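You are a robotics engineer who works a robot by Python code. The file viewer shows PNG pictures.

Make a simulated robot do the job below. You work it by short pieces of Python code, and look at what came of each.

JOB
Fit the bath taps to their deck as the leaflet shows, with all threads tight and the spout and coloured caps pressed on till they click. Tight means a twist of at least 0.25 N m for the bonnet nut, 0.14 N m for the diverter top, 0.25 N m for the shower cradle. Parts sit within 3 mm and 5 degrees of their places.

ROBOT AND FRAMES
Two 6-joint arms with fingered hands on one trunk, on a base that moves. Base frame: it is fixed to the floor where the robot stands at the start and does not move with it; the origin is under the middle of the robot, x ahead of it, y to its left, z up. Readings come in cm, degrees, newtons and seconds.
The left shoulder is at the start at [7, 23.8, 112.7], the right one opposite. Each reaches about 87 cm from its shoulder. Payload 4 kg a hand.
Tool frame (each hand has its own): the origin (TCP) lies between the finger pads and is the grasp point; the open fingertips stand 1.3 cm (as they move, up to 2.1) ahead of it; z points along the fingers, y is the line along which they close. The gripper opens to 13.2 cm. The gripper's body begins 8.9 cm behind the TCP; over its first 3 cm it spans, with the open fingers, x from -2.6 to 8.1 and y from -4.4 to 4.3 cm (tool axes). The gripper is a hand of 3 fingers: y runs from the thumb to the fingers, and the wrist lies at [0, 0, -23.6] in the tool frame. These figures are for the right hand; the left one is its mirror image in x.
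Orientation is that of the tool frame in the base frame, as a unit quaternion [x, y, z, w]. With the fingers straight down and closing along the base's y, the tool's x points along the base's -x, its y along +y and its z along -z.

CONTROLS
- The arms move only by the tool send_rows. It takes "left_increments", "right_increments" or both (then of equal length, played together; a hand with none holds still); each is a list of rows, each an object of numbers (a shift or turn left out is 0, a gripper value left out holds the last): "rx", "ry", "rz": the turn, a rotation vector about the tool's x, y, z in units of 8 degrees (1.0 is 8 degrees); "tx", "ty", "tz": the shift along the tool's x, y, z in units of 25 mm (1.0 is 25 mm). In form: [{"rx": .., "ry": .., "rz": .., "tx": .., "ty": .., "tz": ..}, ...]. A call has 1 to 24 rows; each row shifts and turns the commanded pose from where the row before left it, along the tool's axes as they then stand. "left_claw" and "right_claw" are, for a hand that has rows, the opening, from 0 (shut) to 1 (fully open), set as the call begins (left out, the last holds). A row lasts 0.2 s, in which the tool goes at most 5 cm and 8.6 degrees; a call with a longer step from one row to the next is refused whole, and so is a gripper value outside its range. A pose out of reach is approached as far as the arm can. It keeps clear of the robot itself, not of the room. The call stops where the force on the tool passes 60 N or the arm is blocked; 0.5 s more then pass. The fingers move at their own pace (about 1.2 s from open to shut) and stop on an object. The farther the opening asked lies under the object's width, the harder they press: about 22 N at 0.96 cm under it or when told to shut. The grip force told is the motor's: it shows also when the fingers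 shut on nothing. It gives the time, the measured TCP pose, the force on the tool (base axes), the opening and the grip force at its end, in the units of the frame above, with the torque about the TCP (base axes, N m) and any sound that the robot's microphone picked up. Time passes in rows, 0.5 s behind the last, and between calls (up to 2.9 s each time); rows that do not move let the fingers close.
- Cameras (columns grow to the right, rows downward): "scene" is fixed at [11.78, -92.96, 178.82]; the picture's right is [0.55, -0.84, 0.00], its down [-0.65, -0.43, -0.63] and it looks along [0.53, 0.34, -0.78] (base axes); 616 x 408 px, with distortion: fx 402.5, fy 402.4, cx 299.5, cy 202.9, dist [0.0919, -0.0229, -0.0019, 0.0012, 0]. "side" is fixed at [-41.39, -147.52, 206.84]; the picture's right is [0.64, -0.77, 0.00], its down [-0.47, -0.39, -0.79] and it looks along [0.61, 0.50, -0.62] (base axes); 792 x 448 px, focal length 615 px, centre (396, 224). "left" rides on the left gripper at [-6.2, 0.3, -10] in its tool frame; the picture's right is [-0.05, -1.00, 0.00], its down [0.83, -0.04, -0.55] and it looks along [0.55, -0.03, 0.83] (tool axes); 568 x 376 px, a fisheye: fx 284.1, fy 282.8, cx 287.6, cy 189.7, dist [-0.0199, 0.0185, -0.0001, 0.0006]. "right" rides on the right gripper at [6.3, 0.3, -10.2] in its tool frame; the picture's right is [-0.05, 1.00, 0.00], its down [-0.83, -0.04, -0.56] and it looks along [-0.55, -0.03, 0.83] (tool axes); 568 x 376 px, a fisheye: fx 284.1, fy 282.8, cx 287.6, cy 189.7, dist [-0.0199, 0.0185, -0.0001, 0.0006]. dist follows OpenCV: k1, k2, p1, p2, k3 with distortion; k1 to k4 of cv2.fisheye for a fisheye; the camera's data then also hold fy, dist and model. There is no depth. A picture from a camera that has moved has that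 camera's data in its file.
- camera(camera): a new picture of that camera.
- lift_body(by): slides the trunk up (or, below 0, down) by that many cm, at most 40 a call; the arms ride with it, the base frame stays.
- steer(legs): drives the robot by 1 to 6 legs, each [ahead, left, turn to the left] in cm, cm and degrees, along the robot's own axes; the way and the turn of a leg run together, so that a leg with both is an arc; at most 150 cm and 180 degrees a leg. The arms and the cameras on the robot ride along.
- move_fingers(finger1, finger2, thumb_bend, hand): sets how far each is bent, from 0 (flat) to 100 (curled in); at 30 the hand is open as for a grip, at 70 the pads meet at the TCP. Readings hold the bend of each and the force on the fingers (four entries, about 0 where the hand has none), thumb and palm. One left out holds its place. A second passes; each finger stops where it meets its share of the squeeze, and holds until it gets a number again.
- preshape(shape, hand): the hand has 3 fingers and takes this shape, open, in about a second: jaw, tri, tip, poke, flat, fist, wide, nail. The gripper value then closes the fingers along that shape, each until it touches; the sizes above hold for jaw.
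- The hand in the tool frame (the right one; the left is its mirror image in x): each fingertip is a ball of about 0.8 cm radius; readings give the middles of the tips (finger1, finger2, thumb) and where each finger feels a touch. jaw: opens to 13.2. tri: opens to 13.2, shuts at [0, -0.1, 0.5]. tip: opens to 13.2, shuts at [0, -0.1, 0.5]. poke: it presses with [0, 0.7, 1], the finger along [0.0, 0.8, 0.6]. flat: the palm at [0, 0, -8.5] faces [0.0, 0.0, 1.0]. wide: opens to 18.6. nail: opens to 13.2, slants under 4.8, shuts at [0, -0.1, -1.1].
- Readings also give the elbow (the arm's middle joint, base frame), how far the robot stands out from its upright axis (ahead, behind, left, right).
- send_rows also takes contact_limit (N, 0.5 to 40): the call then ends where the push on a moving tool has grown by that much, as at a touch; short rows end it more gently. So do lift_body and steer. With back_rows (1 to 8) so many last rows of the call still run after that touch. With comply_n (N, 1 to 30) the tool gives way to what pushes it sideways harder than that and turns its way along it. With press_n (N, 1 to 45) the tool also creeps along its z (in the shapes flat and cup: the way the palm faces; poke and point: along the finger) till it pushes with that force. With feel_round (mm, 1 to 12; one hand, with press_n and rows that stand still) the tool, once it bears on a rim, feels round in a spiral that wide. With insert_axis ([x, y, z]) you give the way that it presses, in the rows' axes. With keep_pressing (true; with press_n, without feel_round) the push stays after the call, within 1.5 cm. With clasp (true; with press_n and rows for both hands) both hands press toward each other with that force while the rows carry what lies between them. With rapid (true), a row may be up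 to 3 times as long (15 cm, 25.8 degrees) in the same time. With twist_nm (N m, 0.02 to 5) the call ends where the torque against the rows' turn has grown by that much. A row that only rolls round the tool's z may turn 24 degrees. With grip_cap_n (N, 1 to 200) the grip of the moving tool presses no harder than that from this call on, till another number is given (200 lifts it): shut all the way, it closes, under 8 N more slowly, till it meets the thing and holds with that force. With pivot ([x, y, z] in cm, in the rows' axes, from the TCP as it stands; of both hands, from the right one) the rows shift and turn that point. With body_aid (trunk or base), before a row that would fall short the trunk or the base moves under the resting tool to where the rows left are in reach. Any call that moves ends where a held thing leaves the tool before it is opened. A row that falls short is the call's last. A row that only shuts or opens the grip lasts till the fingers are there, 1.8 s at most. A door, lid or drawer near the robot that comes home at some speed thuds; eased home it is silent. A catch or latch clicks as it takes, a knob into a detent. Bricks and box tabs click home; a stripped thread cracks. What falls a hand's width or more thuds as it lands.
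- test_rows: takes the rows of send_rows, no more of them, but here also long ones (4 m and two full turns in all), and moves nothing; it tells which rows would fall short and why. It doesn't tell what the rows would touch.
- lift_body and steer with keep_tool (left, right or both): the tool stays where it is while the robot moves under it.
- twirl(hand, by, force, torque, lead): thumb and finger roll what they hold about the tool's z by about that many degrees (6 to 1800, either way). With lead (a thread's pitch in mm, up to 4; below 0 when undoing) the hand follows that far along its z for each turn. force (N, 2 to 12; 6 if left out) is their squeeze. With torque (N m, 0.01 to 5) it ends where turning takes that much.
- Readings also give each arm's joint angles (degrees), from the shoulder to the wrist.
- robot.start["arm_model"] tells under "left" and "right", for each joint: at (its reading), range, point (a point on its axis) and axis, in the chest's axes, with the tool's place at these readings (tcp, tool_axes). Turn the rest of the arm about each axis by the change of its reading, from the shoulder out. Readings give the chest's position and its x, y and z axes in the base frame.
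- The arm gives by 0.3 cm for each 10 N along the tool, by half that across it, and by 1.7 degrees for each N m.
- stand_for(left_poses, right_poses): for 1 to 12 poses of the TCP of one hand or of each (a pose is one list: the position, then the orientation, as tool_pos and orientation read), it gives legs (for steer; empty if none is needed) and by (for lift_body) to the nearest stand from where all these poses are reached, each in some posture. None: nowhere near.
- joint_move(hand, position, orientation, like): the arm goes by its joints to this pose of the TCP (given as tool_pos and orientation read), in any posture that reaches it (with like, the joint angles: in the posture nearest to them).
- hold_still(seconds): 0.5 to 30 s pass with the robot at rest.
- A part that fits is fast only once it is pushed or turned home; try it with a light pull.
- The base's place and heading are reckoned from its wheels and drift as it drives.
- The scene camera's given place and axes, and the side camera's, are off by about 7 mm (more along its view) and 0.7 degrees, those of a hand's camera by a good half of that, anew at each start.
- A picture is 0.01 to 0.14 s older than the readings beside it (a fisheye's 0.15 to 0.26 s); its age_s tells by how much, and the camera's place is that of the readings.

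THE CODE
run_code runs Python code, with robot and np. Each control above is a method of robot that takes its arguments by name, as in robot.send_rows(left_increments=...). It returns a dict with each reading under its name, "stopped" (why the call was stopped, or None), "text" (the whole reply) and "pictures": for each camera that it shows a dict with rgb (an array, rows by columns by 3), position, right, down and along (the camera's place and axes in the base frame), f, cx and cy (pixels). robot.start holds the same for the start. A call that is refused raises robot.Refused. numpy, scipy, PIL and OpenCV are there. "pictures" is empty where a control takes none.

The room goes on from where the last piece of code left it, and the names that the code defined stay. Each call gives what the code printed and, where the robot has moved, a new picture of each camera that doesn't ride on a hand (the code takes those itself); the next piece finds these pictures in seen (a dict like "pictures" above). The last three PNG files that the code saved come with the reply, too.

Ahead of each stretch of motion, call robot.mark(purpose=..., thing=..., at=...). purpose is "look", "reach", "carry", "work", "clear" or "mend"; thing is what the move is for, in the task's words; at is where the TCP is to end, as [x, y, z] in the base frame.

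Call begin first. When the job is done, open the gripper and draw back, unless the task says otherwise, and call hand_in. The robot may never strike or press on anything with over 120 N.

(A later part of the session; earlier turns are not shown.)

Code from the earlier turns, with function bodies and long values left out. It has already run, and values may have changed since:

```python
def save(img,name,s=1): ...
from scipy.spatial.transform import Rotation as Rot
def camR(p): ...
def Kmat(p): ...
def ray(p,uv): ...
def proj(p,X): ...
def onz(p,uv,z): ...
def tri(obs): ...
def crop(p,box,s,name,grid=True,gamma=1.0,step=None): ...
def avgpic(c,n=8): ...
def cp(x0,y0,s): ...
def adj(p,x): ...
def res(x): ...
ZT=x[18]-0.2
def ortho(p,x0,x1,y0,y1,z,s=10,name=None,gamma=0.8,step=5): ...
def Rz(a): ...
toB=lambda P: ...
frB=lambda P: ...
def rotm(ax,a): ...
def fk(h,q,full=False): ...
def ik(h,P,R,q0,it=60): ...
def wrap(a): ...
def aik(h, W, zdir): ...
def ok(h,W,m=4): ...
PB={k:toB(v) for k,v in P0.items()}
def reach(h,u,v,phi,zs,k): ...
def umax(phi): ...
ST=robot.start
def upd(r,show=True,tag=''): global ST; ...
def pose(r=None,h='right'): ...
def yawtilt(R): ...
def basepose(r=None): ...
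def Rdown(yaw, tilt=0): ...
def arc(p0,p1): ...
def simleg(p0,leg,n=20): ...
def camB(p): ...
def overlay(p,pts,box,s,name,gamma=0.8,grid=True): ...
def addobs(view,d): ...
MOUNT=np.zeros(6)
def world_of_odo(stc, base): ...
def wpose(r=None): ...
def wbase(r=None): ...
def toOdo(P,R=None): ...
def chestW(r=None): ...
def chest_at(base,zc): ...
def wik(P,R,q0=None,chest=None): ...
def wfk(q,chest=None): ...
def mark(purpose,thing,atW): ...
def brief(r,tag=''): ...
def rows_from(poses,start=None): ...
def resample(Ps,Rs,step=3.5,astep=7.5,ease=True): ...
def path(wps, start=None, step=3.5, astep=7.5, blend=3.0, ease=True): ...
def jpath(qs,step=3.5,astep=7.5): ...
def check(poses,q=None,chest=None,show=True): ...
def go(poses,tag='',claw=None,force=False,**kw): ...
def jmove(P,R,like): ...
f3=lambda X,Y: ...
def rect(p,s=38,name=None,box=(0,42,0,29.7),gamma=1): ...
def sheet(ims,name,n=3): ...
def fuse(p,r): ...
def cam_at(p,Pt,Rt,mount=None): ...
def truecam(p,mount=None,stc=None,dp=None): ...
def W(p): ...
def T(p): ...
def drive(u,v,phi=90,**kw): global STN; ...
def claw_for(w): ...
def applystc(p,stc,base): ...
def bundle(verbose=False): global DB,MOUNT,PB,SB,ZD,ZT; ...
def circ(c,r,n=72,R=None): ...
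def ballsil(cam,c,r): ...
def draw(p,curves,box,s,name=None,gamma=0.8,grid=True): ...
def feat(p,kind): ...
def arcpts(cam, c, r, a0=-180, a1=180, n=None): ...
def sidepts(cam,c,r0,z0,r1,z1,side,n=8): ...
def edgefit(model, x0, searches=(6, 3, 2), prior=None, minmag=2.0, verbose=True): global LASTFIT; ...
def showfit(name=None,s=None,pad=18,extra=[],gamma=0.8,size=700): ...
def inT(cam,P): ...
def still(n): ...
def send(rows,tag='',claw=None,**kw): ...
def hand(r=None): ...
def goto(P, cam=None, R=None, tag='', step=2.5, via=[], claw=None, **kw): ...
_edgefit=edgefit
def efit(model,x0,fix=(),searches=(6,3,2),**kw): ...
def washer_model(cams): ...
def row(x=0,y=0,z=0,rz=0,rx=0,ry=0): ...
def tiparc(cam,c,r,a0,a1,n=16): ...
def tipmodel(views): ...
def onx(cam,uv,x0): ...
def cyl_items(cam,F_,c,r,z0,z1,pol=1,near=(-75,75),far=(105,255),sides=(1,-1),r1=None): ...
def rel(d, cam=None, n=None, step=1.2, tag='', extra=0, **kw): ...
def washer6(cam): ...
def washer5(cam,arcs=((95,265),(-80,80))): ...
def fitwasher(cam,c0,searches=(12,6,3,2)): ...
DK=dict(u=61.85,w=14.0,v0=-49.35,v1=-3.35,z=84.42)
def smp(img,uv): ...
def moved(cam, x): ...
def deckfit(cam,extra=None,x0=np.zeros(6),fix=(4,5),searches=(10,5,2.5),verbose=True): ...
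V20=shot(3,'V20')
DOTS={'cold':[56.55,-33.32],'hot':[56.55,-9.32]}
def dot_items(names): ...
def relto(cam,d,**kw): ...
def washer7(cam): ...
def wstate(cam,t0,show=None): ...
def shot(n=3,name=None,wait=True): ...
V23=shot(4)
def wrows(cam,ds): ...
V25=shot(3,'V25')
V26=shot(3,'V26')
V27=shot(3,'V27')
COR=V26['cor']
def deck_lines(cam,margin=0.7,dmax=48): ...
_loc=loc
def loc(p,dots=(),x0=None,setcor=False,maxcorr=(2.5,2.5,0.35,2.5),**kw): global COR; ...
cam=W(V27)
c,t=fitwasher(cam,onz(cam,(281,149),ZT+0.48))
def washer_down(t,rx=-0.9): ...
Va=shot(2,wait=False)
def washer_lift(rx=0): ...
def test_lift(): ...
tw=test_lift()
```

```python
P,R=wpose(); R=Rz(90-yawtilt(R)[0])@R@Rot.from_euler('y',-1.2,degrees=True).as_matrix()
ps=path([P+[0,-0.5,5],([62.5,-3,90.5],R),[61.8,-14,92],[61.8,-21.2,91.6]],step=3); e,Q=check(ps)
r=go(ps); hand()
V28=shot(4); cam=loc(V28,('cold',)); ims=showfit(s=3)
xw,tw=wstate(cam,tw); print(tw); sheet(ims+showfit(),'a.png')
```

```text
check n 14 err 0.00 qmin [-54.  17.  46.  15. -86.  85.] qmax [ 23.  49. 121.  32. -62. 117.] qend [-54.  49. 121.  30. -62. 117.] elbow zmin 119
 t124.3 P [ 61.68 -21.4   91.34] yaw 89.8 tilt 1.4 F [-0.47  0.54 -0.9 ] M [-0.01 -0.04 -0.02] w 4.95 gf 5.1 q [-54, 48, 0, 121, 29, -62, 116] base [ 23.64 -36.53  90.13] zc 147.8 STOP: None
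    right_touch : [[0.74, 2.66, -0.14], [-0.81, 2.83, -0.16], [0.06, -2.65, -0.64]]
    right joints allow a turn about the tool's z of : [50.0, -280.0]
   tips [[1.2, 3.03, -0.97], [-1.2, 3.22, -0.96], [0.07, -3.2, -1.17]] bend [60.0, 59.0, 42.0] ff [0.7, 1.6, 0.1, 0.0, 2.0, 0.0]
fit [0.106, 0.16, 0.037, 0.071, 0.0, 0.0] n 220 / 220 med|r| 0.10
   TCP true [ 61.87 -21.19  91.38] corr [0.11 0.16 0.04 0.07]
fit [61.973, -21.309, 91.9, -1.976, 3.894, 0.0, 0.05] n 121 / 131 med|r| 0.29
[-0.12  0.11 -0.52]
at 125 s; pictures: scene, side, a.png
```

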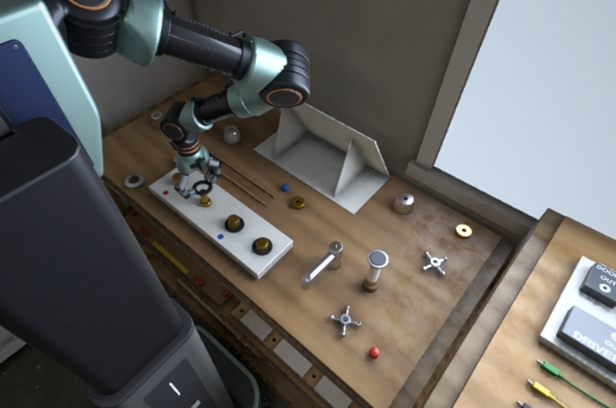

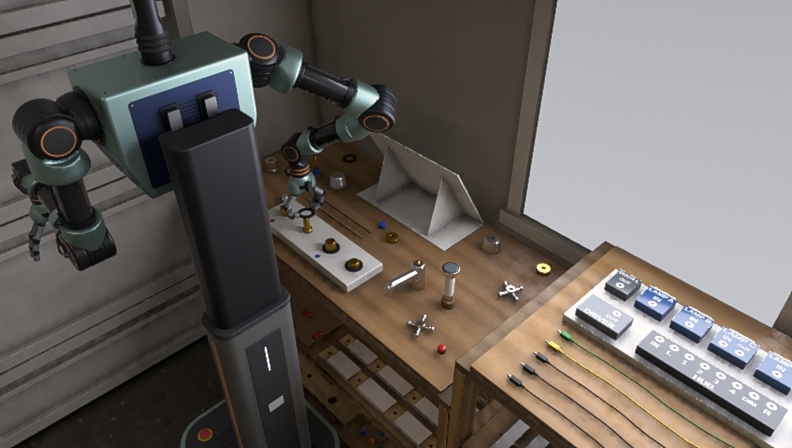

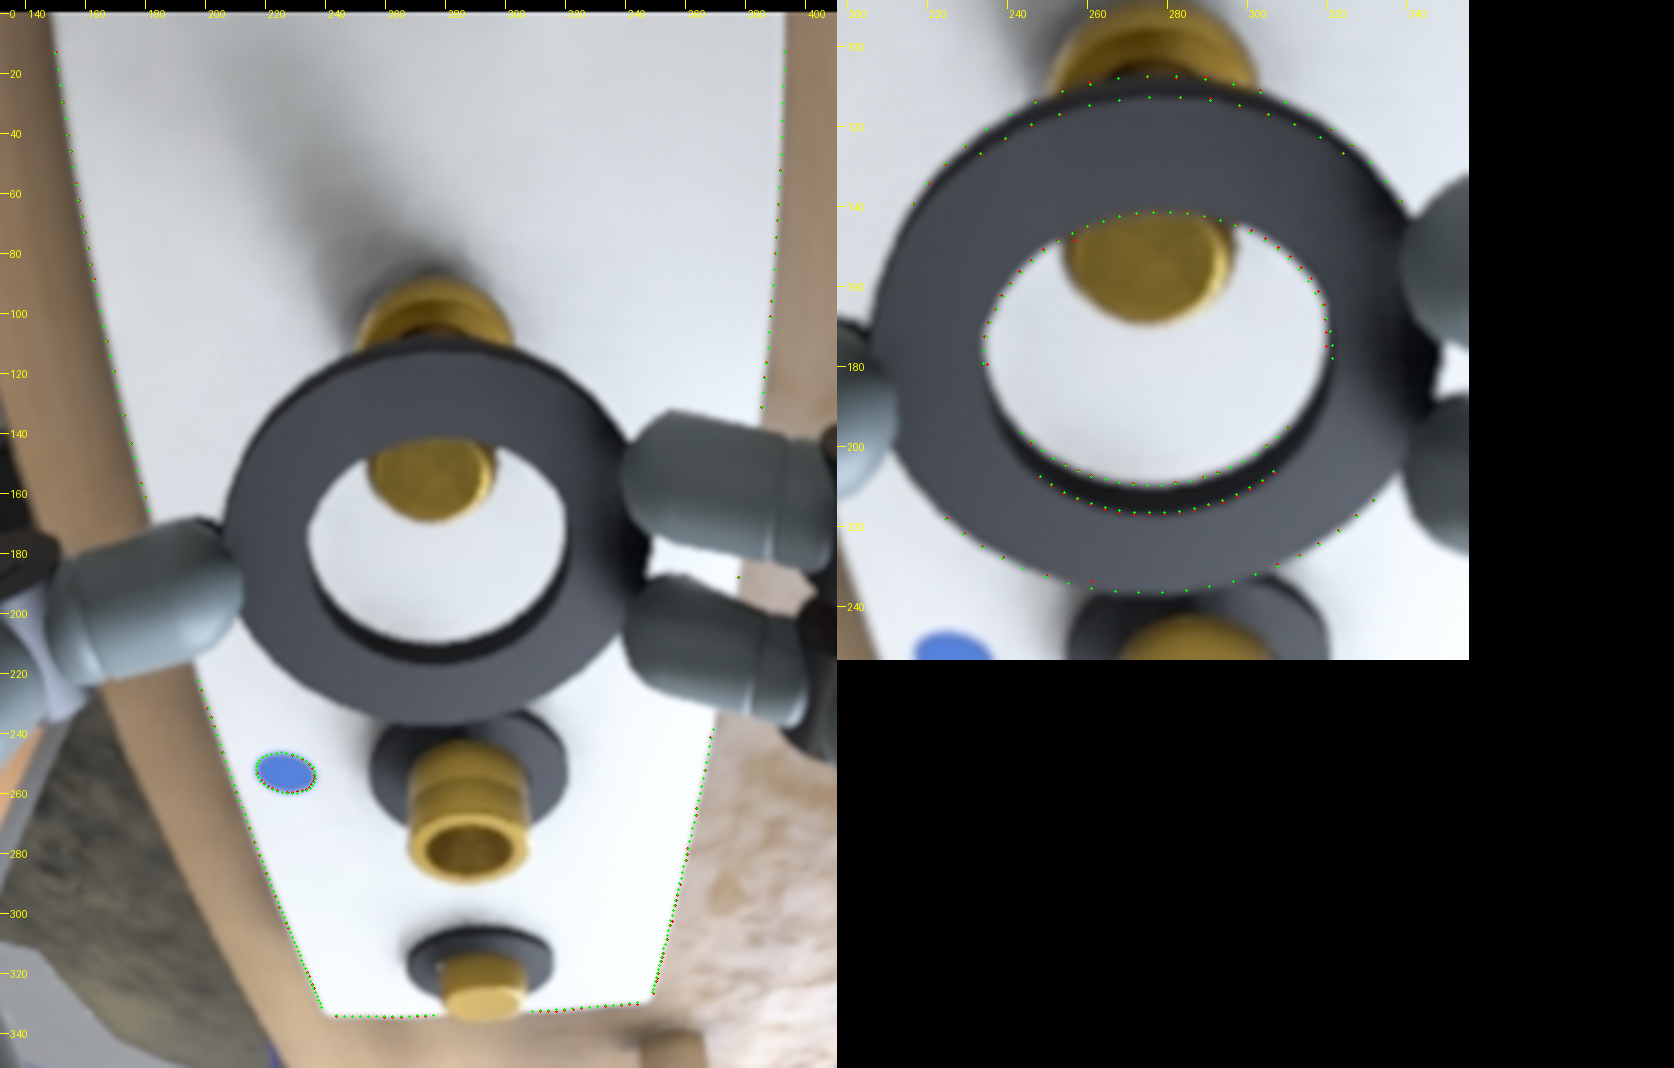

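```python
F_=cam['_fb']
xs=efit(lambda x:[(cam,F_,arcpts(cam,[x[0],x[1],DK['z']],x[2],-60,60),1),(cam,F_,arcpts(cam,[x[0],x[1],x[4]],x[3],100,260),1)],[61.85,-21.25,1.56,0.985,89.8],fix=[2],searches=(4,3,2))
def level_move(cam,xw,target,fr=(0.35,0.3,0.2,0.15),lat=(0.6,0.4,0,0),tag='',**kw):
    # turn the held washer level about its centre and bring its top centre to target
    dR=Rot.from_rotvec(-np.radians([xw[3],xw[4],0])); d=np.array(target)-xw[:3]; ps=[]; a=b=0
    for f,l in zip(fr,lat):
        a+=f; b+=l; Rr=Rot.from_rotvec(dR.as_rotvec()*b).as_matrix()
        ps.append((xw[:3]+d*[b,b,a]+Rr@(cam['Pt']-xw[:3]),Rr@cam['Rt']))
    return send(rows_from(ps,(cam['Pt'],cam['Rt'])),tag,**kw)
level_move(cam,xw,[61.85,-21.27,85.6+0.48+0.5]); hand()
V29=shot(4); cam=loc(V29,('cold',)); 
xw,tw=wstate(cam,tw); print(tw); crop(V29,(170,80,390,290),5,'a.png')
```

```text
fit [61.856, -21.072, 1.56, 0.998, 89.65] n 51 / 56 med|r| 0.29
 t126.0 P [ 61.64 -21.34  86.13] yaw 89.7 tilt 4.8 F [ 0.49 -0.64  0.3 ] M [ 0.01 -0.02  0.01] w 4.77 gf 5.0 q [-48, 31, 0, 111, 18, -62, 106] base [ 23.64 -36.53  90.13] zc 147.8 STOP: None
    right_touch : [[0.65, 2.68, -0.28], [-0.79, 2.75, -0.3], [0.1, -2.6, -0.56]]
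    right joints allow a turn about the tool's z of : [60.0, -270.0]
   tips [[1.23, 3.02, -1.04], [-1.18, 3.1, -1.13], [0.07, -3.2, -1.17]] bend [60.0, 59.0, 42.0] ff [1.4, 2.2, 0.0, 0.0, 3.1, 0.0]
fit [0.175, 0.225, 0.058, 0.079, 0.0, 0.0] n 180 / 180 med|r| 0.20
   TCP true [ 61.81 -21.22  86.19] corr [0.18 0.23 0.06 0.08]
fit [61.84, -21.35, 86.74, 1.354, -1.845, 0.0, 0.05] n 86 / 131 med|r| 0.19
[-0.13  0.07 -0.54]
at 127 s; pictures: scene, side, a.png
```

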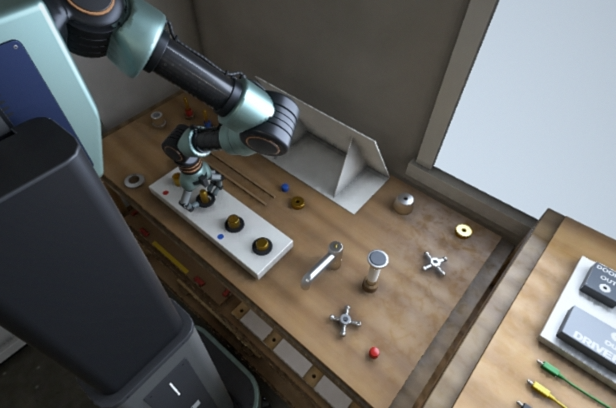

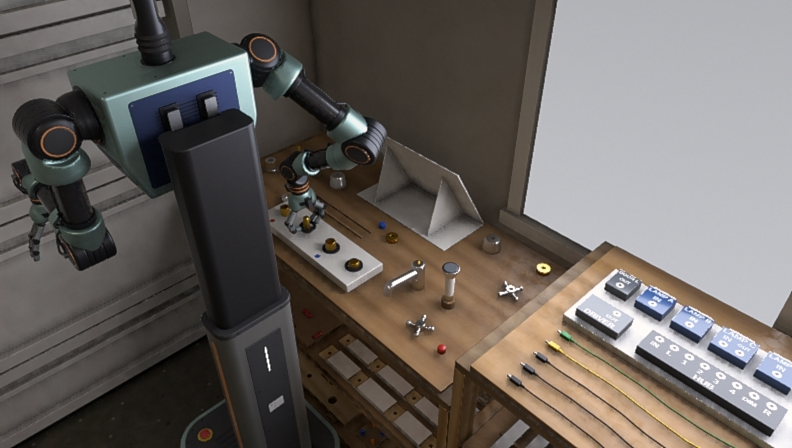

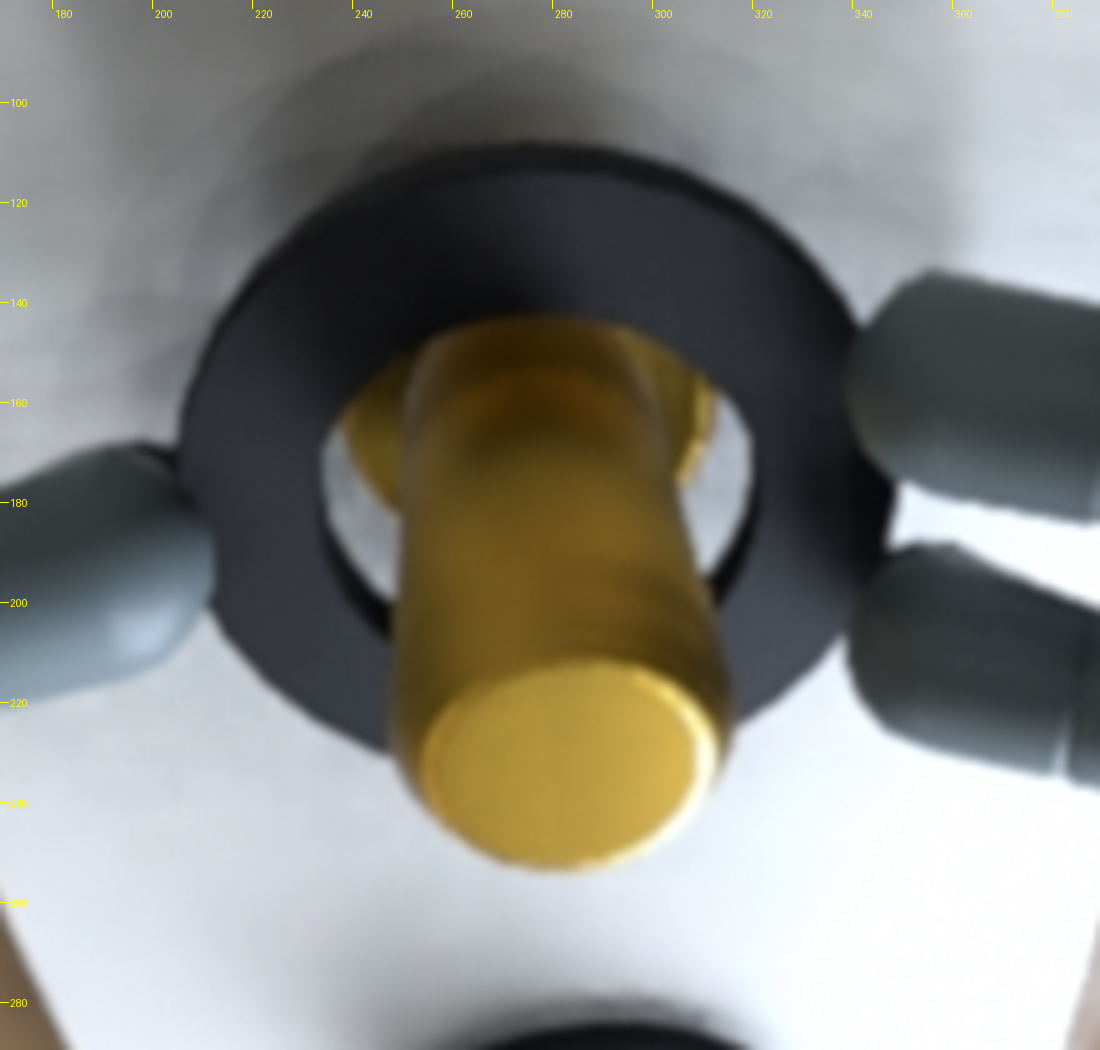

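```python
Fc=feat(cam,'rgb'); c28=loc(V28,('cold',),verbose=False); c25=loc(V25,('cold',),verbose=False)
def m(x):
    out=[(cam,Fc,arcpts(cam,[x[0],x[1],x[3]],x[2],-180,-100),0),(cam,Fc,arcpts(cam,[x[0],x[1],x[3]],x[2],150,180),0),(cam,Fc,arcpts(cam,[x[0],x[1],x[3]],x[2],-60,70),0)]
    out+=[(cam,cam['_fb'],arcpts(cam,[x[0],x[1],x[5]],x[4],80,128),1),(cam,cam['_fb'],arcpts(cam,[x[0],x[1],x[5]],x[4],-128,-90),1)]
    out+=[(c28,c28['_fb'],arcpts(c28,[x[0],x[1],x[3]],x[2],150,210),1),(c25,c25['_fb'],arcpts(c25,[x[0],x[1],x[3]],x[2],150,210),1)]
    return out
xs=efit(m,[61.85,-21.25,0.85,89.9,1.56,85.5],fix=[4],searches=(5,3,2)); showfit('a.png',size=600)
```

```text
TCP true [ 61.87 -21.19  91.38] corr [0.11 0.16 0.04 0.07]
   TCP true [ 63.56 -20.71  94.43] corr [-0.07  0.08  0.06 -0.04]
fit [61.816, -21.159, 0.796, 89.884, 1.56, 85.217] n 76 / 88 med|r| 0.30
at 127 s; pictures: a.png
```

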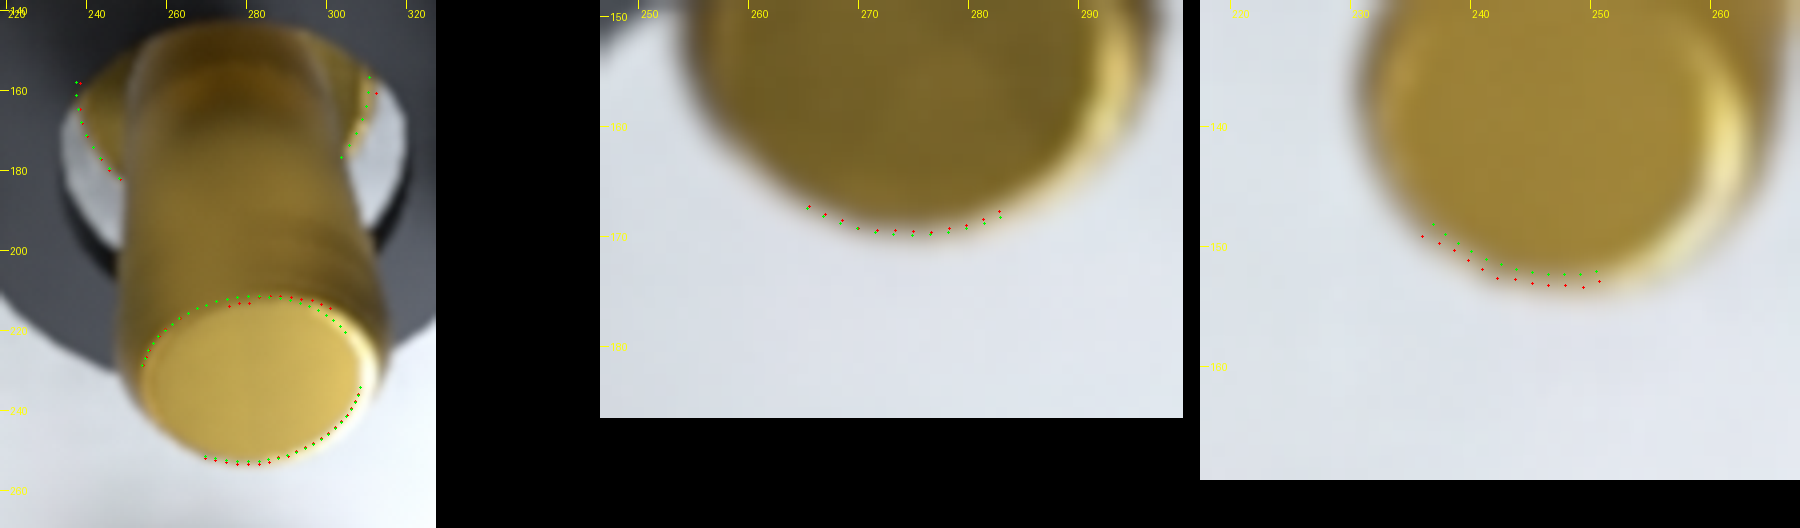

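```python
level_move(cam,np.r_[xw[:3],xw[3]*0.7,xw[4]*0.8],[61.85,-21.15,xw[2]-0.35],fr=(0.3,0.7),lat=(0.6,0.4))
R=wpose()[1]
r=send([row(*(R.T@[0,0,-0.25]))]*8,'lower',contact_limit=2.5); hand()
V30=shot(2); cam=loc(V30,('cold',)); xw,tw=wstate(cam,tw); crop(V30,(170,80,390,290),5,'a.png')
```

```text
t127.2 P [ 61.73 -21.04  85.77] yaw 89.7 tilt 3.7 F [ 0.19 -0.68 -0.8 ] M [0.01 0.01 0.01] w 4.8 gf 5.1 q [-46, 31, 0, 110, 20, -62, 104] base [ 23.64 -36.53  90.13] zc 147.8 STOP: None
    right_touch : [[0.71, 2.67, -0.33], [-0.81, 2.84, -0.26], [0.11, -2.58, -0.61]]
    right joints allow a turn about the tool's z of : [60.0, -270.0]
lower t129.2 P [ 61.6  -21.13  84.43] yaw 89.7 tilt 3.7 F [-0.72  0.11  0.5 ] M [-0.02  0.05 -0.03] w 4.84 gf 4.7 q [-45, 29, 0, 107, 19, -61, 102] base [ 23.64 -36.53  90.13] zc 147.8 STOP: stopped in row 8 (right hand): the force on the tool changed by as much as was asked; the commanded pose now lies on the row's line, as far along as the tool got
    right_touch : [[0.7, 2.68, -0.32], [-0.9, 2.81, -0.34], [0.12, -2.59, -0.7]]
    right joints allow a turn about the tool's z of : [70.0, -270.0]
    stopped in row 8 (right hand) : the force on the tool changed by as much as was asked; the commanded pose now lies on the row's line, as far along as the tool got
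   tips [[1.23, 3.02, -1.04], [-1.25, 3.19, -1.03], [0.07, -3.2, -1.17]] bend [60.0, 59.0, 42.0] ff [1.5, 2.5, 0.0, 0.0, 3.6, 0.1]
fit [0.3, 0.229, 0.037, 0.049, 0.0, 0.0] n 143 / 143 med|r| 0.11
   TCP true [ 61.88 -20.89  84.49] corr [0.3  0.23 0.04 0.05]
fit [61.925, -20.973, 85.202, 1.306, -1.314, 0.0, 0.05] n 72 / 131 med|r| 0.29
at 130 s; pictures: scene, side, a.png
```

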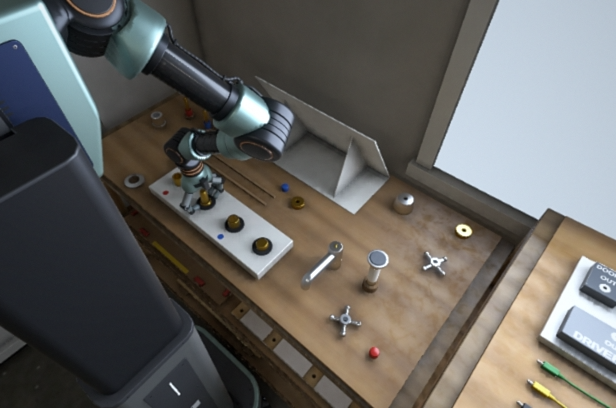

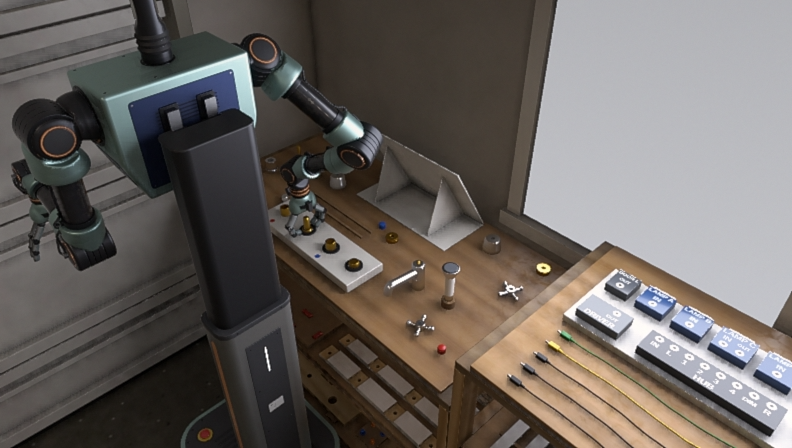

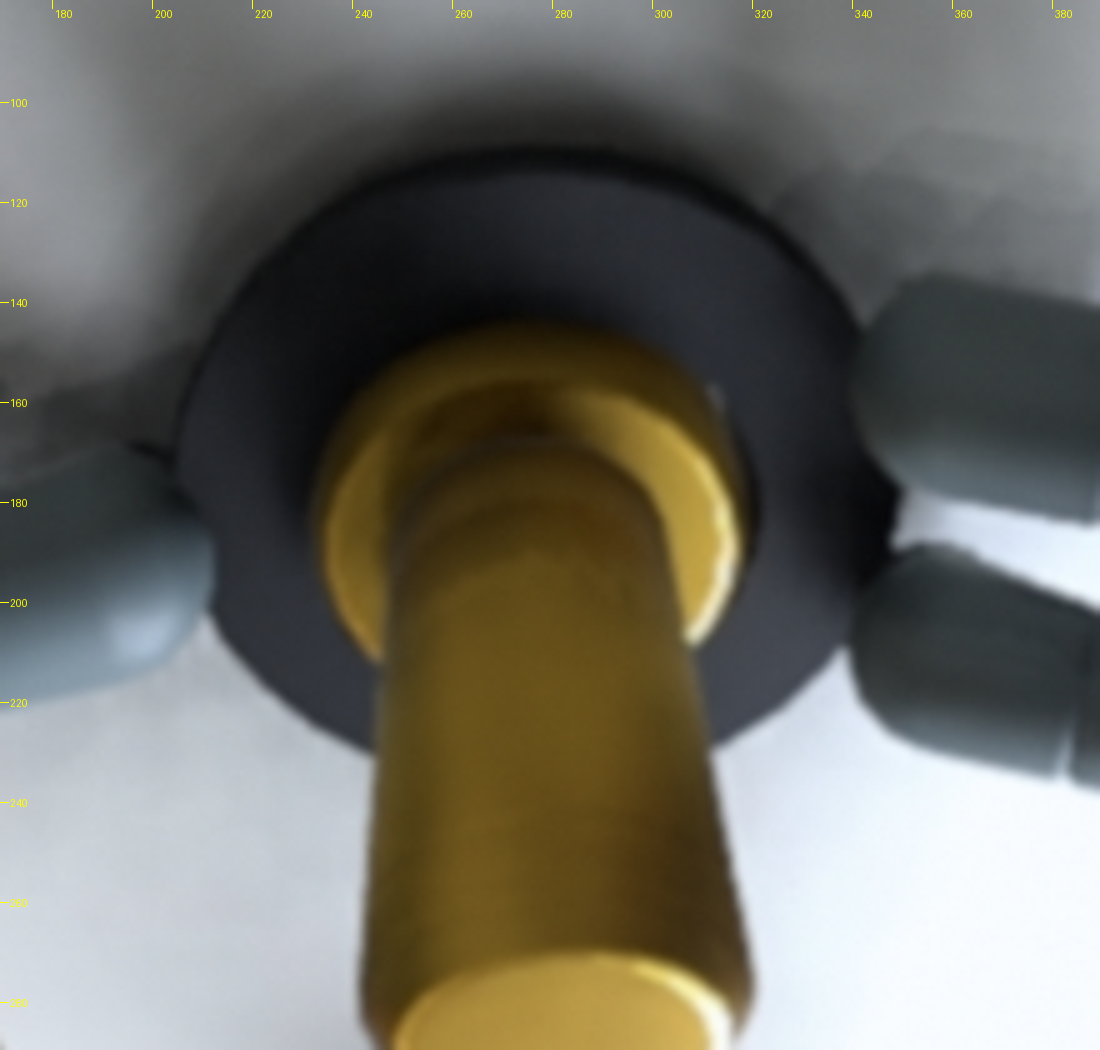

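```python
mark('clear','washer',[61.85,-21.2,92])
r=send(wrows(cam,[[0,0,0.3],[0,0,0.3],[0,0,0.8]]),'release',claw=claw_for(5.6))
a=PB['washerA']; mark('reach','washer',[a[0],a[1],81.1])
P,R=wpose()
ps=path([P+[0,0,6.5],([63,-12,95],90,0)],step=3.5); check(ps); go(ps)
V31=shot(3,'V31'); cam=loc(V31,('hot',),setcor=True); showfit('a.png',s=3)
drive(24.8,-23.5)
ps=path([[78,7,101],([a[0]-0.5,a[1],108.5],120,0)],step=3.5); check(ps)
c_,Rc_=chestW(); check([(np.array([a[0],a[1],z]),Rdown(120)) for z in (86.5,81)],q=check(ps,show=False)[1][-1],chest=(c_-[0,0,22],Rc_))
```

```text
release t130.8 P [ 61.64 -21.17  85.97] yaw 89.7 tilt 3.5 F [ 0.12 -0.19 -0.2 ] M [0.02 0.03 0.  ] w 5.41 gf 0.0 q [-47, 32, 0, 110, 21, -62, 104] base [ 23.64 -36.53  90.13] zc 147.8 STOP: None
    right joints allow a turn about the tool's z of : [60.0, -270.0]
check n 6 err 0.01 qmin [-52.  35. 114.  22. -71. 107.] qmax [-39.  53. 123.  41. -63. 119.] qend [-39.  53. 119.  41. -71. 114.] elbow zmin 128
 t132.4 P [ 63.15 -12.05  94.84] yaw 90.3 tilt 0.2 F [0.17 0.22 0.2 ] M [ 0.   -0.03 -0.02] w 5.48 gf 0.0 q [-40, 54, 0, 119, 41, -70, 114] base [ 23.64 -36.53  90.13] zc 147.9 STOP: None
    right joints allow a turn about the tool's z of : [50.0, -280.0]
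fit [0.075, -0.137, 0.063, 0.103, 0.0, 0.0] n 262 / 262 med|r| 0.10
   TCP true [ 63.25 -12.12  94.96] corr [ 0.07 -0.14  0.06  0.1 ]
drive t134.8 P [64.48  0.85 94.96] yaw 90.1 tilt 0.3 F [-1.6 -0.1 -0.4] M [-0.03  0.01  0.01] w 5.48 gf 0.2 q [-40, 54, 0, 119, 41, -70, 115] base [ 24.81 -23.7   90.24] zc 148.0 STOP: None
check n 13 err 6.05 qmin [-56.  59.  52.  45. -67.  11.] qmax [-40. 101. 118. 138. -39. 116.] qend [-56. 101.  52. 138. -54.  11.] elbow zmin 133
check n 2 err 8.97 qmin [-66. 103.  43. 144. -54.  -6.] qmax [-61. 112.  49. 164. -47.   8.] qend [-66. 112.  43. 164. -47.  -6.] elbow zmin 127
at 135 s; pictures: scene, side, a.png
```

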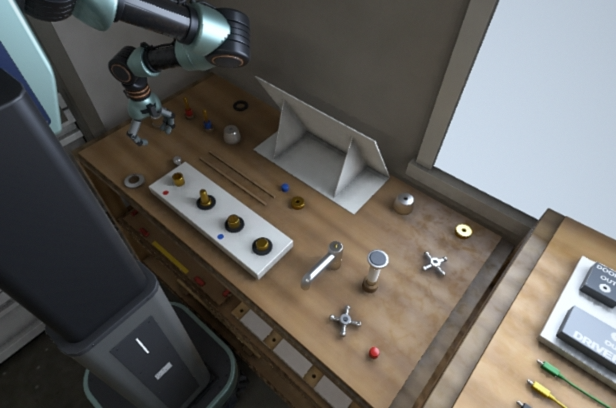

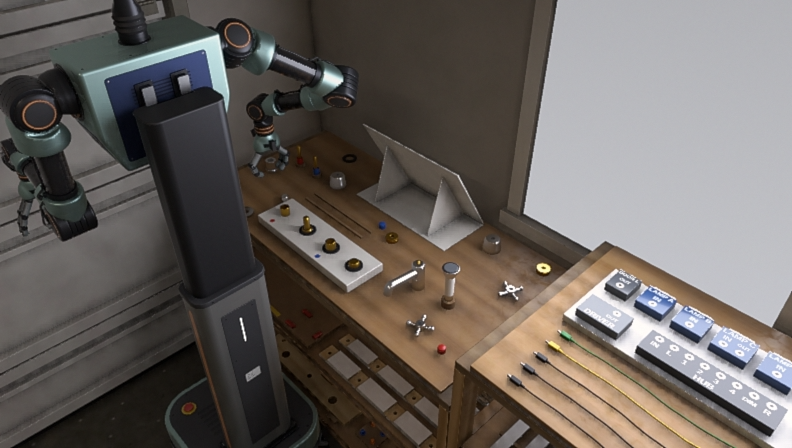

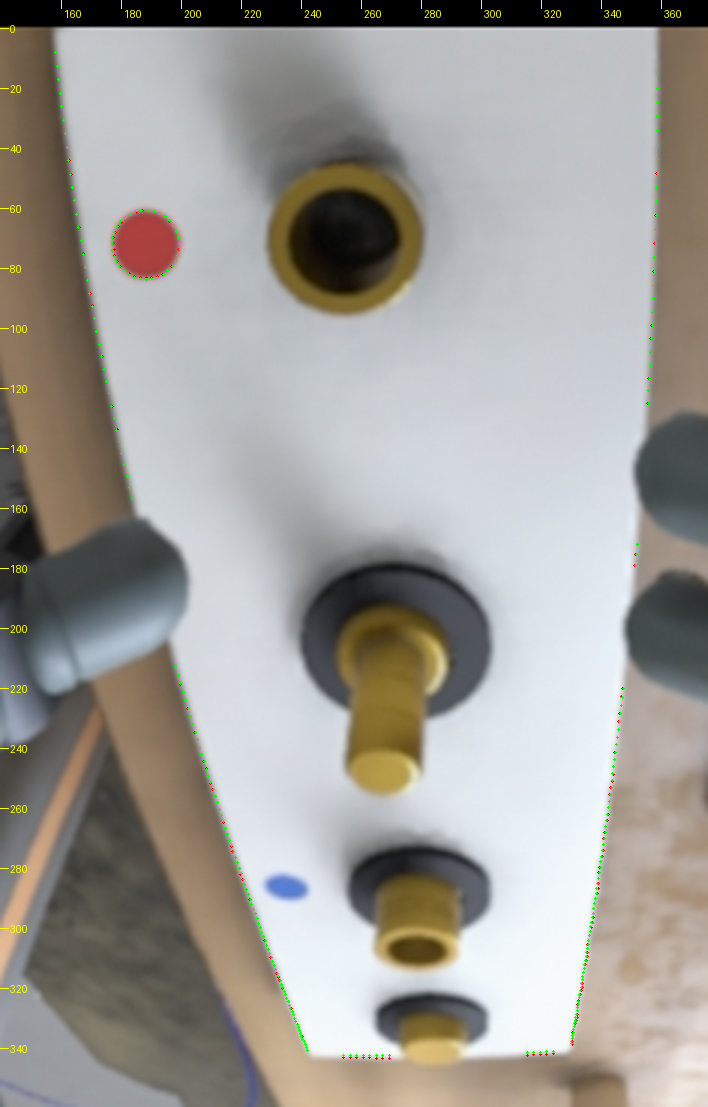

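```python
# joint calibration of mount turn and deck layout over the settled deck pictures
cv_=[(V20,('cold',)),(V23,('cold',)),(V25,('cold',)),(V28,('cold',)),(V31,('hot',)),(V26,('hot',))]
cs=[loc(p,d,verbose=False) for p,d in cv_]
Ls=[deck_lines(c,0.45) for c in cs]
def calmodel(x):
    mount=np.r_[MOUNT[:3],x[:3]]; vhot,vcold,v1=x[3:6]; out=[]
    for i,(c,L) in enumerate(zip(cs,Ls)):
        y=x[8+6*i:14+6*i]; R=Rot.from_rotvec(np.radians([y[4],y[5],y[3]])).as_matrix(); cc=cam_at(c,c['Pt']+y[:3],R@c['Rt'],mount)
        for P,N,Tn in L:
            P=P.copy()
            if N[0,1]>0.5: P[:,1]=v1
            out.append((cc,c['_fb'],(P,N,Tn),-1))
        for vv,F_,k in ((vcold,c['_fr'],'c'),(vhot,c['_fb'],'h')):
            uv=proj(c,[56.55,DOTS['cold' if k=='c' else 'hot'][1],84.42])
            if 20<uv[1]<330 and not (i==2 and k=='h') and not(i==5 and k=='c'): out.append((cc,F_,arcpts(cc,[x[6],vv,84.42],x[7],n=30),1))
    return out
x0=np.r_[MOUNT[3:],-9.32,-33.32,-3.35,56.55,0.885,np.zeros(6*len(cs))]
pr=lambda x: np.concatenate([x[8+6*i+4:8+6*i+6]/0.08*0.3 for i in range(len(cs))]+[[(x[2]-MOUNT[5])/0.2*0.3]])
xx=_edgefit(calmodel,x0,(3,2),prior=pr,verbose=False); print(xx[:8]); print(xx[8:].reshape(-1,6))
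c=cs[4]; y=xx[8+24:14+24]; c31=cam_at(c,c['Pt']+y[:3],Rot.from_rotvec(np.radians([y[4],y[5],y[3]])).as_matrix()@c['Rt'],np.r_[MOUNT[:3],xx[:3]])
Fc=feat(c31,'rgb')
efit(lambda x:[(c31,Fc,arcpts(c31,x[:3],x[3],-150,150),0),(c31,c31['_fb'],arcpts(c31,x[:3],x[4],90,270),1)],[61.85,-9.32,87.4,1.18,1.58],fix=[2],searches=(3,2))
efit(lambda x:[(c31,c31['_fr'],arcpts(c31,[x[0],x[1],84.9],2.8,75,135),1),(c31,c31['_fr'],arcpts(c31,[x[0],x[1],84.9],2.8,-135,-75),1),(c31,c31['_fr'],arcpts(c31,[x[0],x[1],84.42],2.8,-70,70),1)],[61.85,-21.2],searches=(3,2))
efit(lambda x:[(c31,Fc,arcpts(c31,[x[0],x[1],89.9],0.8,-180,180),0)],[61.85,-21.2],searches=(3,2))
ps=path([[75,11,96.5],[90,10,97.5],([96.5,9,102.5],115,0),([a[0]-0.5,a[1]+0.5,108.0],120,0)],step=3.5); e,Q=check(ps)
check([(np.array([a[0],a[1],z]),Rdown(120)) for z in (86.5,81)],q=Q[-1],chest=(c_-[0,0,22],Rc_));
```

```text
TCP true [ 61.62 -33.91  91.96] corr [-0.29 -0.4   0.05  0.29]
   TCP true [ 61.85 -33.46  87.63] corr [-0.02  0.1   0.08 -0.08]
   TCP true [ 63.56 -20.71  94.43] corr [-0.07  0.08  0.06 -0.04]
   TCP true [ 61.87 -21.19  91.38] corr [0.11 0.16 0.04 0.07]
   TCP true [ 63.25 -12.12  94.96] corr [ 0.07 -0.14  0.06  0.1 ]
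   TCP true [63.93 12.39 94.36] corr [-0.26 -0.22  0.01 -0.02]
[ -0.06  -0.06  -0.21  -9.03 -33.29  -3.07  56.54   0.87]
[[-0.01  0.04  0.01  0.   -0.16  0.01]
 [-0.01  0.02  0.02 -0.02  0.03 -0.01]
 [-0.01  0.04  0.   -0.01 -0.11 -0.02]
 [ 0.   -0.01  0.02 -0.02  0.03  0.04]
 [-0.02  0.26  0.03 -0.02  0.01 -0.05]
 [ 0.01  0.27  0.08 -0.02  0.1   0.04]]
fit [61.891, -9.264, 87.4, 1.306, 1.558] n 48 / 96 med|r| 0.56
fit [61.893, -21.246] n 52 / 52 med|r| 0.10
fit [61.744, -21.184] n 68 / 72 med|r| 0.43
check n 14 err 0.01 qmin [-38.  55.  50.  44. -76.  20.] qmax [ -7.  76. 117.  83. -69. 112.] qend [ -7.  76.  50.  83. -76.  20.] elbow zmin 131
check n 2 err 0.01 qmin [ -8.  66.  39.  69. -76.  13.] qmax [  6.  77.  49.  85. -75.  19.] qend [  6.  66.  39.  69. -76.  13.] elbow zmin 113
at 135 s; pictures: none, as the robot has not moved
```

```python
MOUNT[3:]=xx[:3]; DOTS={'cold':[56.54,-33.29],'hot':[56.54,-9.03]}; DK['v1']=-3.07
c31=loc(V31,('hot',)); Fc=feat(c31,'rgb'); h0=onz(c31,(254.3,70.5),87.4); print(h0)
efit(lambda x:[(c31,c31['_fr'],arcpts(c31,x[:3],x[3],-180,180),1),(c31,c31['_fb'],arcpts(c31,x[:3],x[4],90,270),1)],[h0[0],h0[1],87.4,1.15,1.58],fix=[2],searches=(3,2)); showfit('b.png')
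STUB=dict(hot=-9.03,spig=-21.16,cold=-33.3,stub4=-44.31)
COR=(COR[0],COR[1]+[0,0.26,0])
r=go(path([[75,11,96.5],[90,10,97.5],([96.5,9,102.5],115,0),([a[0]-0.5,a[1]+0.5,108.0],120,0)],step=3.5))
V32=shot(3,'V32'); overlay(W(V32),PB,(0,0,568,376),2.8,'a.png',gamma=0.6)
```

```text
fit [0.067, 0.129, 0.089, 0.089, 0.0, 0.0] n 263 / 263 med|r| 0.10
   TCP true [ 63.24 -11.85  94.99] corr [0.07 0.13 0.09 0.09]
[61.83 -8.98 87.4 ]
fit [61.817, -9.027, 87.4, 1.138, 1.567] n 108 / 108 med|r| 0.11
 t138.6 P [101.6    6.89 107.91] yaw 120.0 tilt 0.1 F [ 0.05 -0.4   0.6 ] M [ 0.   -0.01 -0.01] w 5.48 gf 0.0 q [-14, 79, 0, 53, 90, -72, 21] base [ 24.81 -23.47  90.24] zc 147.9 STOP: None
    right joints allow a turn about the tool's z of : [150.0, -190.0]
at 139 s; pictures: scene, side, b.png, a.png
```

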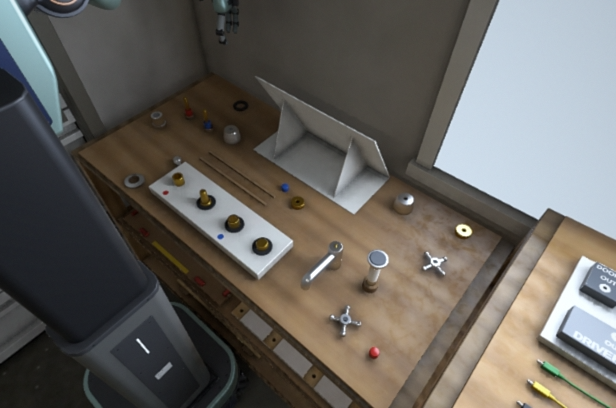

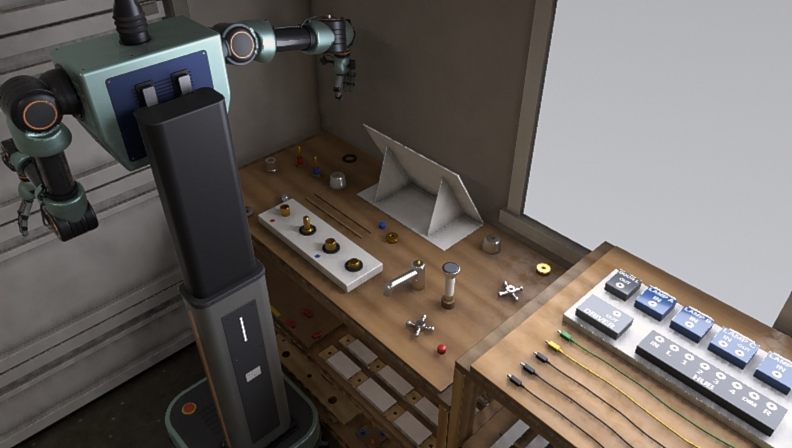

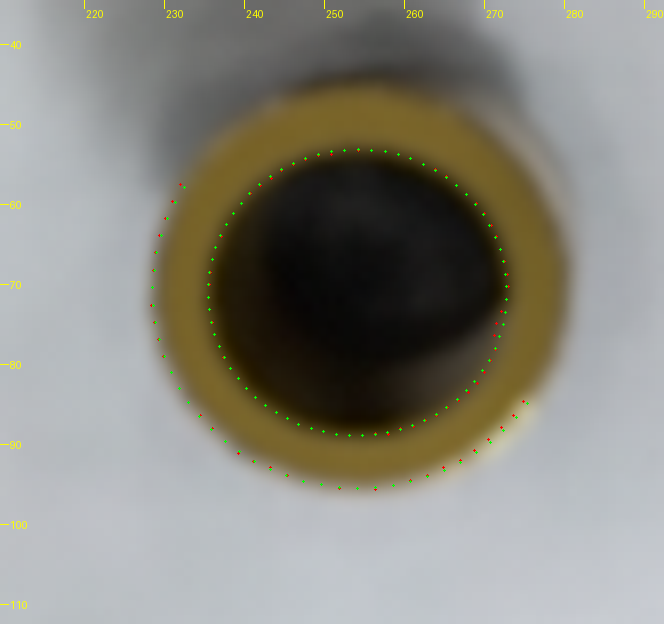

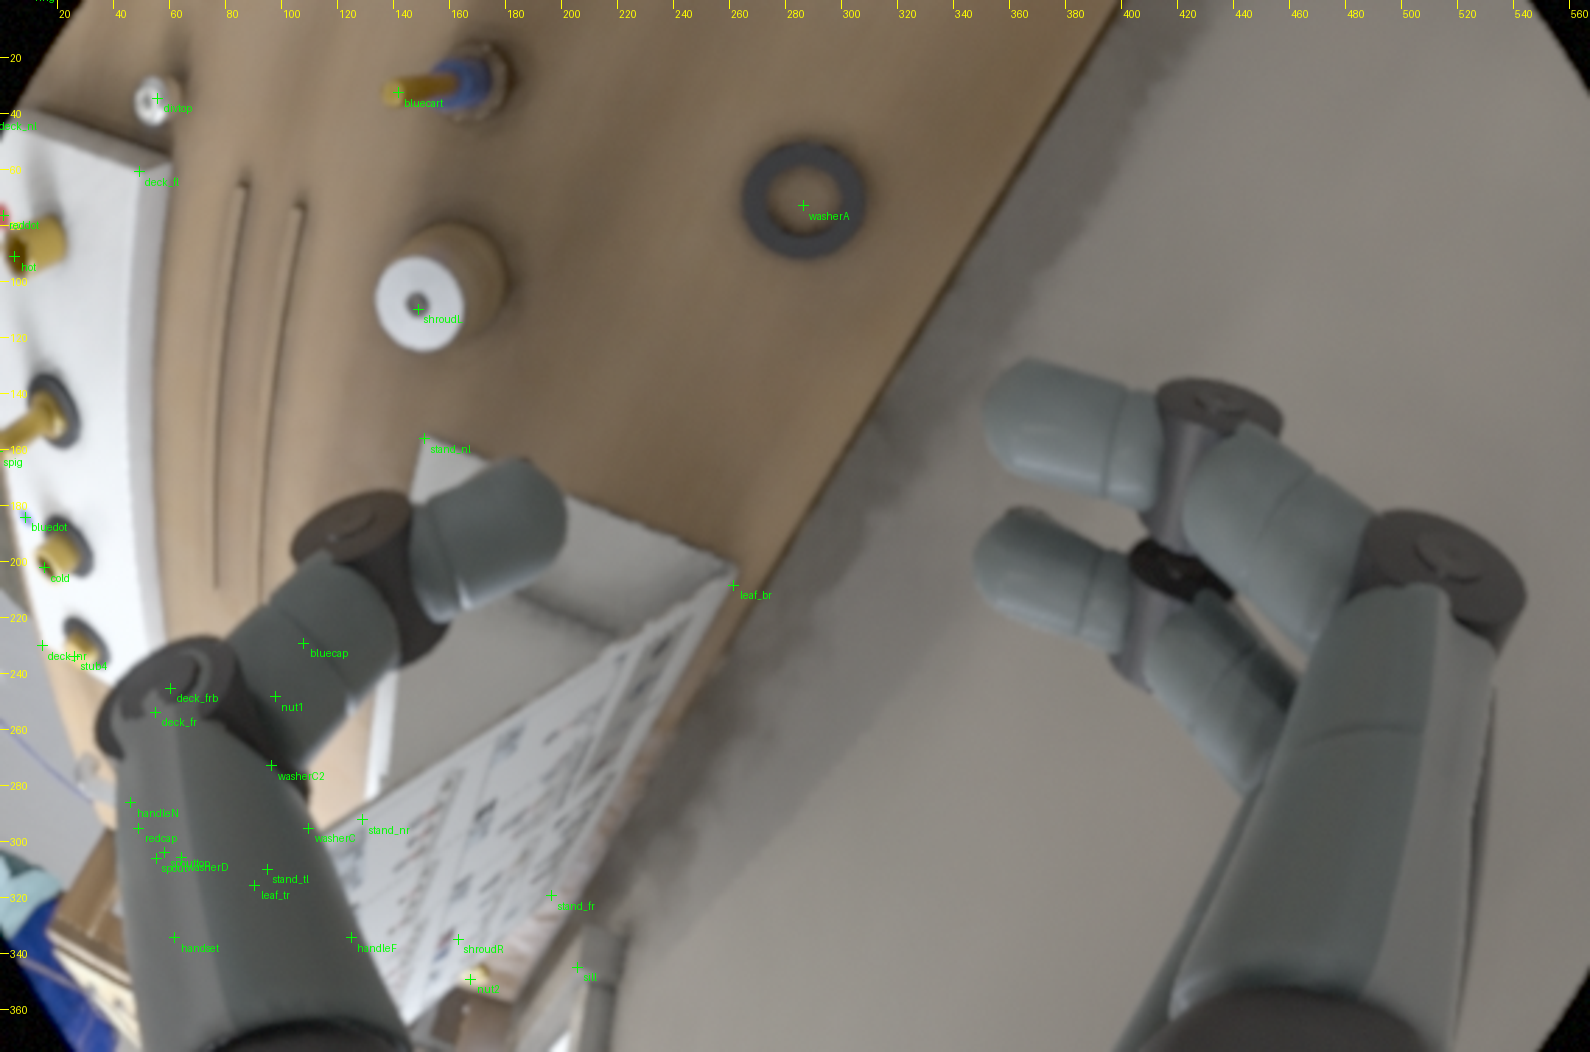

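```python
r=upd(robot.lift_body(by=-22)); print(toB(r['right_elbow']))
V33=shot(3,'V33'); cam=W(V33); c,t=fitwasher(cam,[102.2,6.7,ZT+0.48]); crop(V33,(0,0,568,376),2.5,'a.png',gamma=0.6)
check([(np.r_[c[:2],z],Rdown(120)) for z in (84,81)]);
```

```text
t142.3 P [101.51   6.85  86.16] yaw 120.0 tilt 0.2 F [-0.32 -0.65 -0.3 ] M [-0.02  0.02 -0.02] w 5.48 gf 0.0 q [-14, 79, 0, 52, 90, -72, 21] base [ 24.81 -23.47  90.24] zc 126.1 STOP: None
[ 79.95 -14.67 119.1 ]
fit [102.13, 6.527, 81.8, 2.8, 1.675, 0.48] n 121 / 128 med|r| 0.20
washer in tool [-0.49  0.41  4.21]
check n 2 err 0.01 qmin [ -2.  66.  40.  70. -76.  14.] qmax [  5.  72.  46.  78. -76.  17.] qend [  5.  66.  40.  70. -76.  14.] elbow zmin 113
at 143 s; pictures: scene, side, a.png
```

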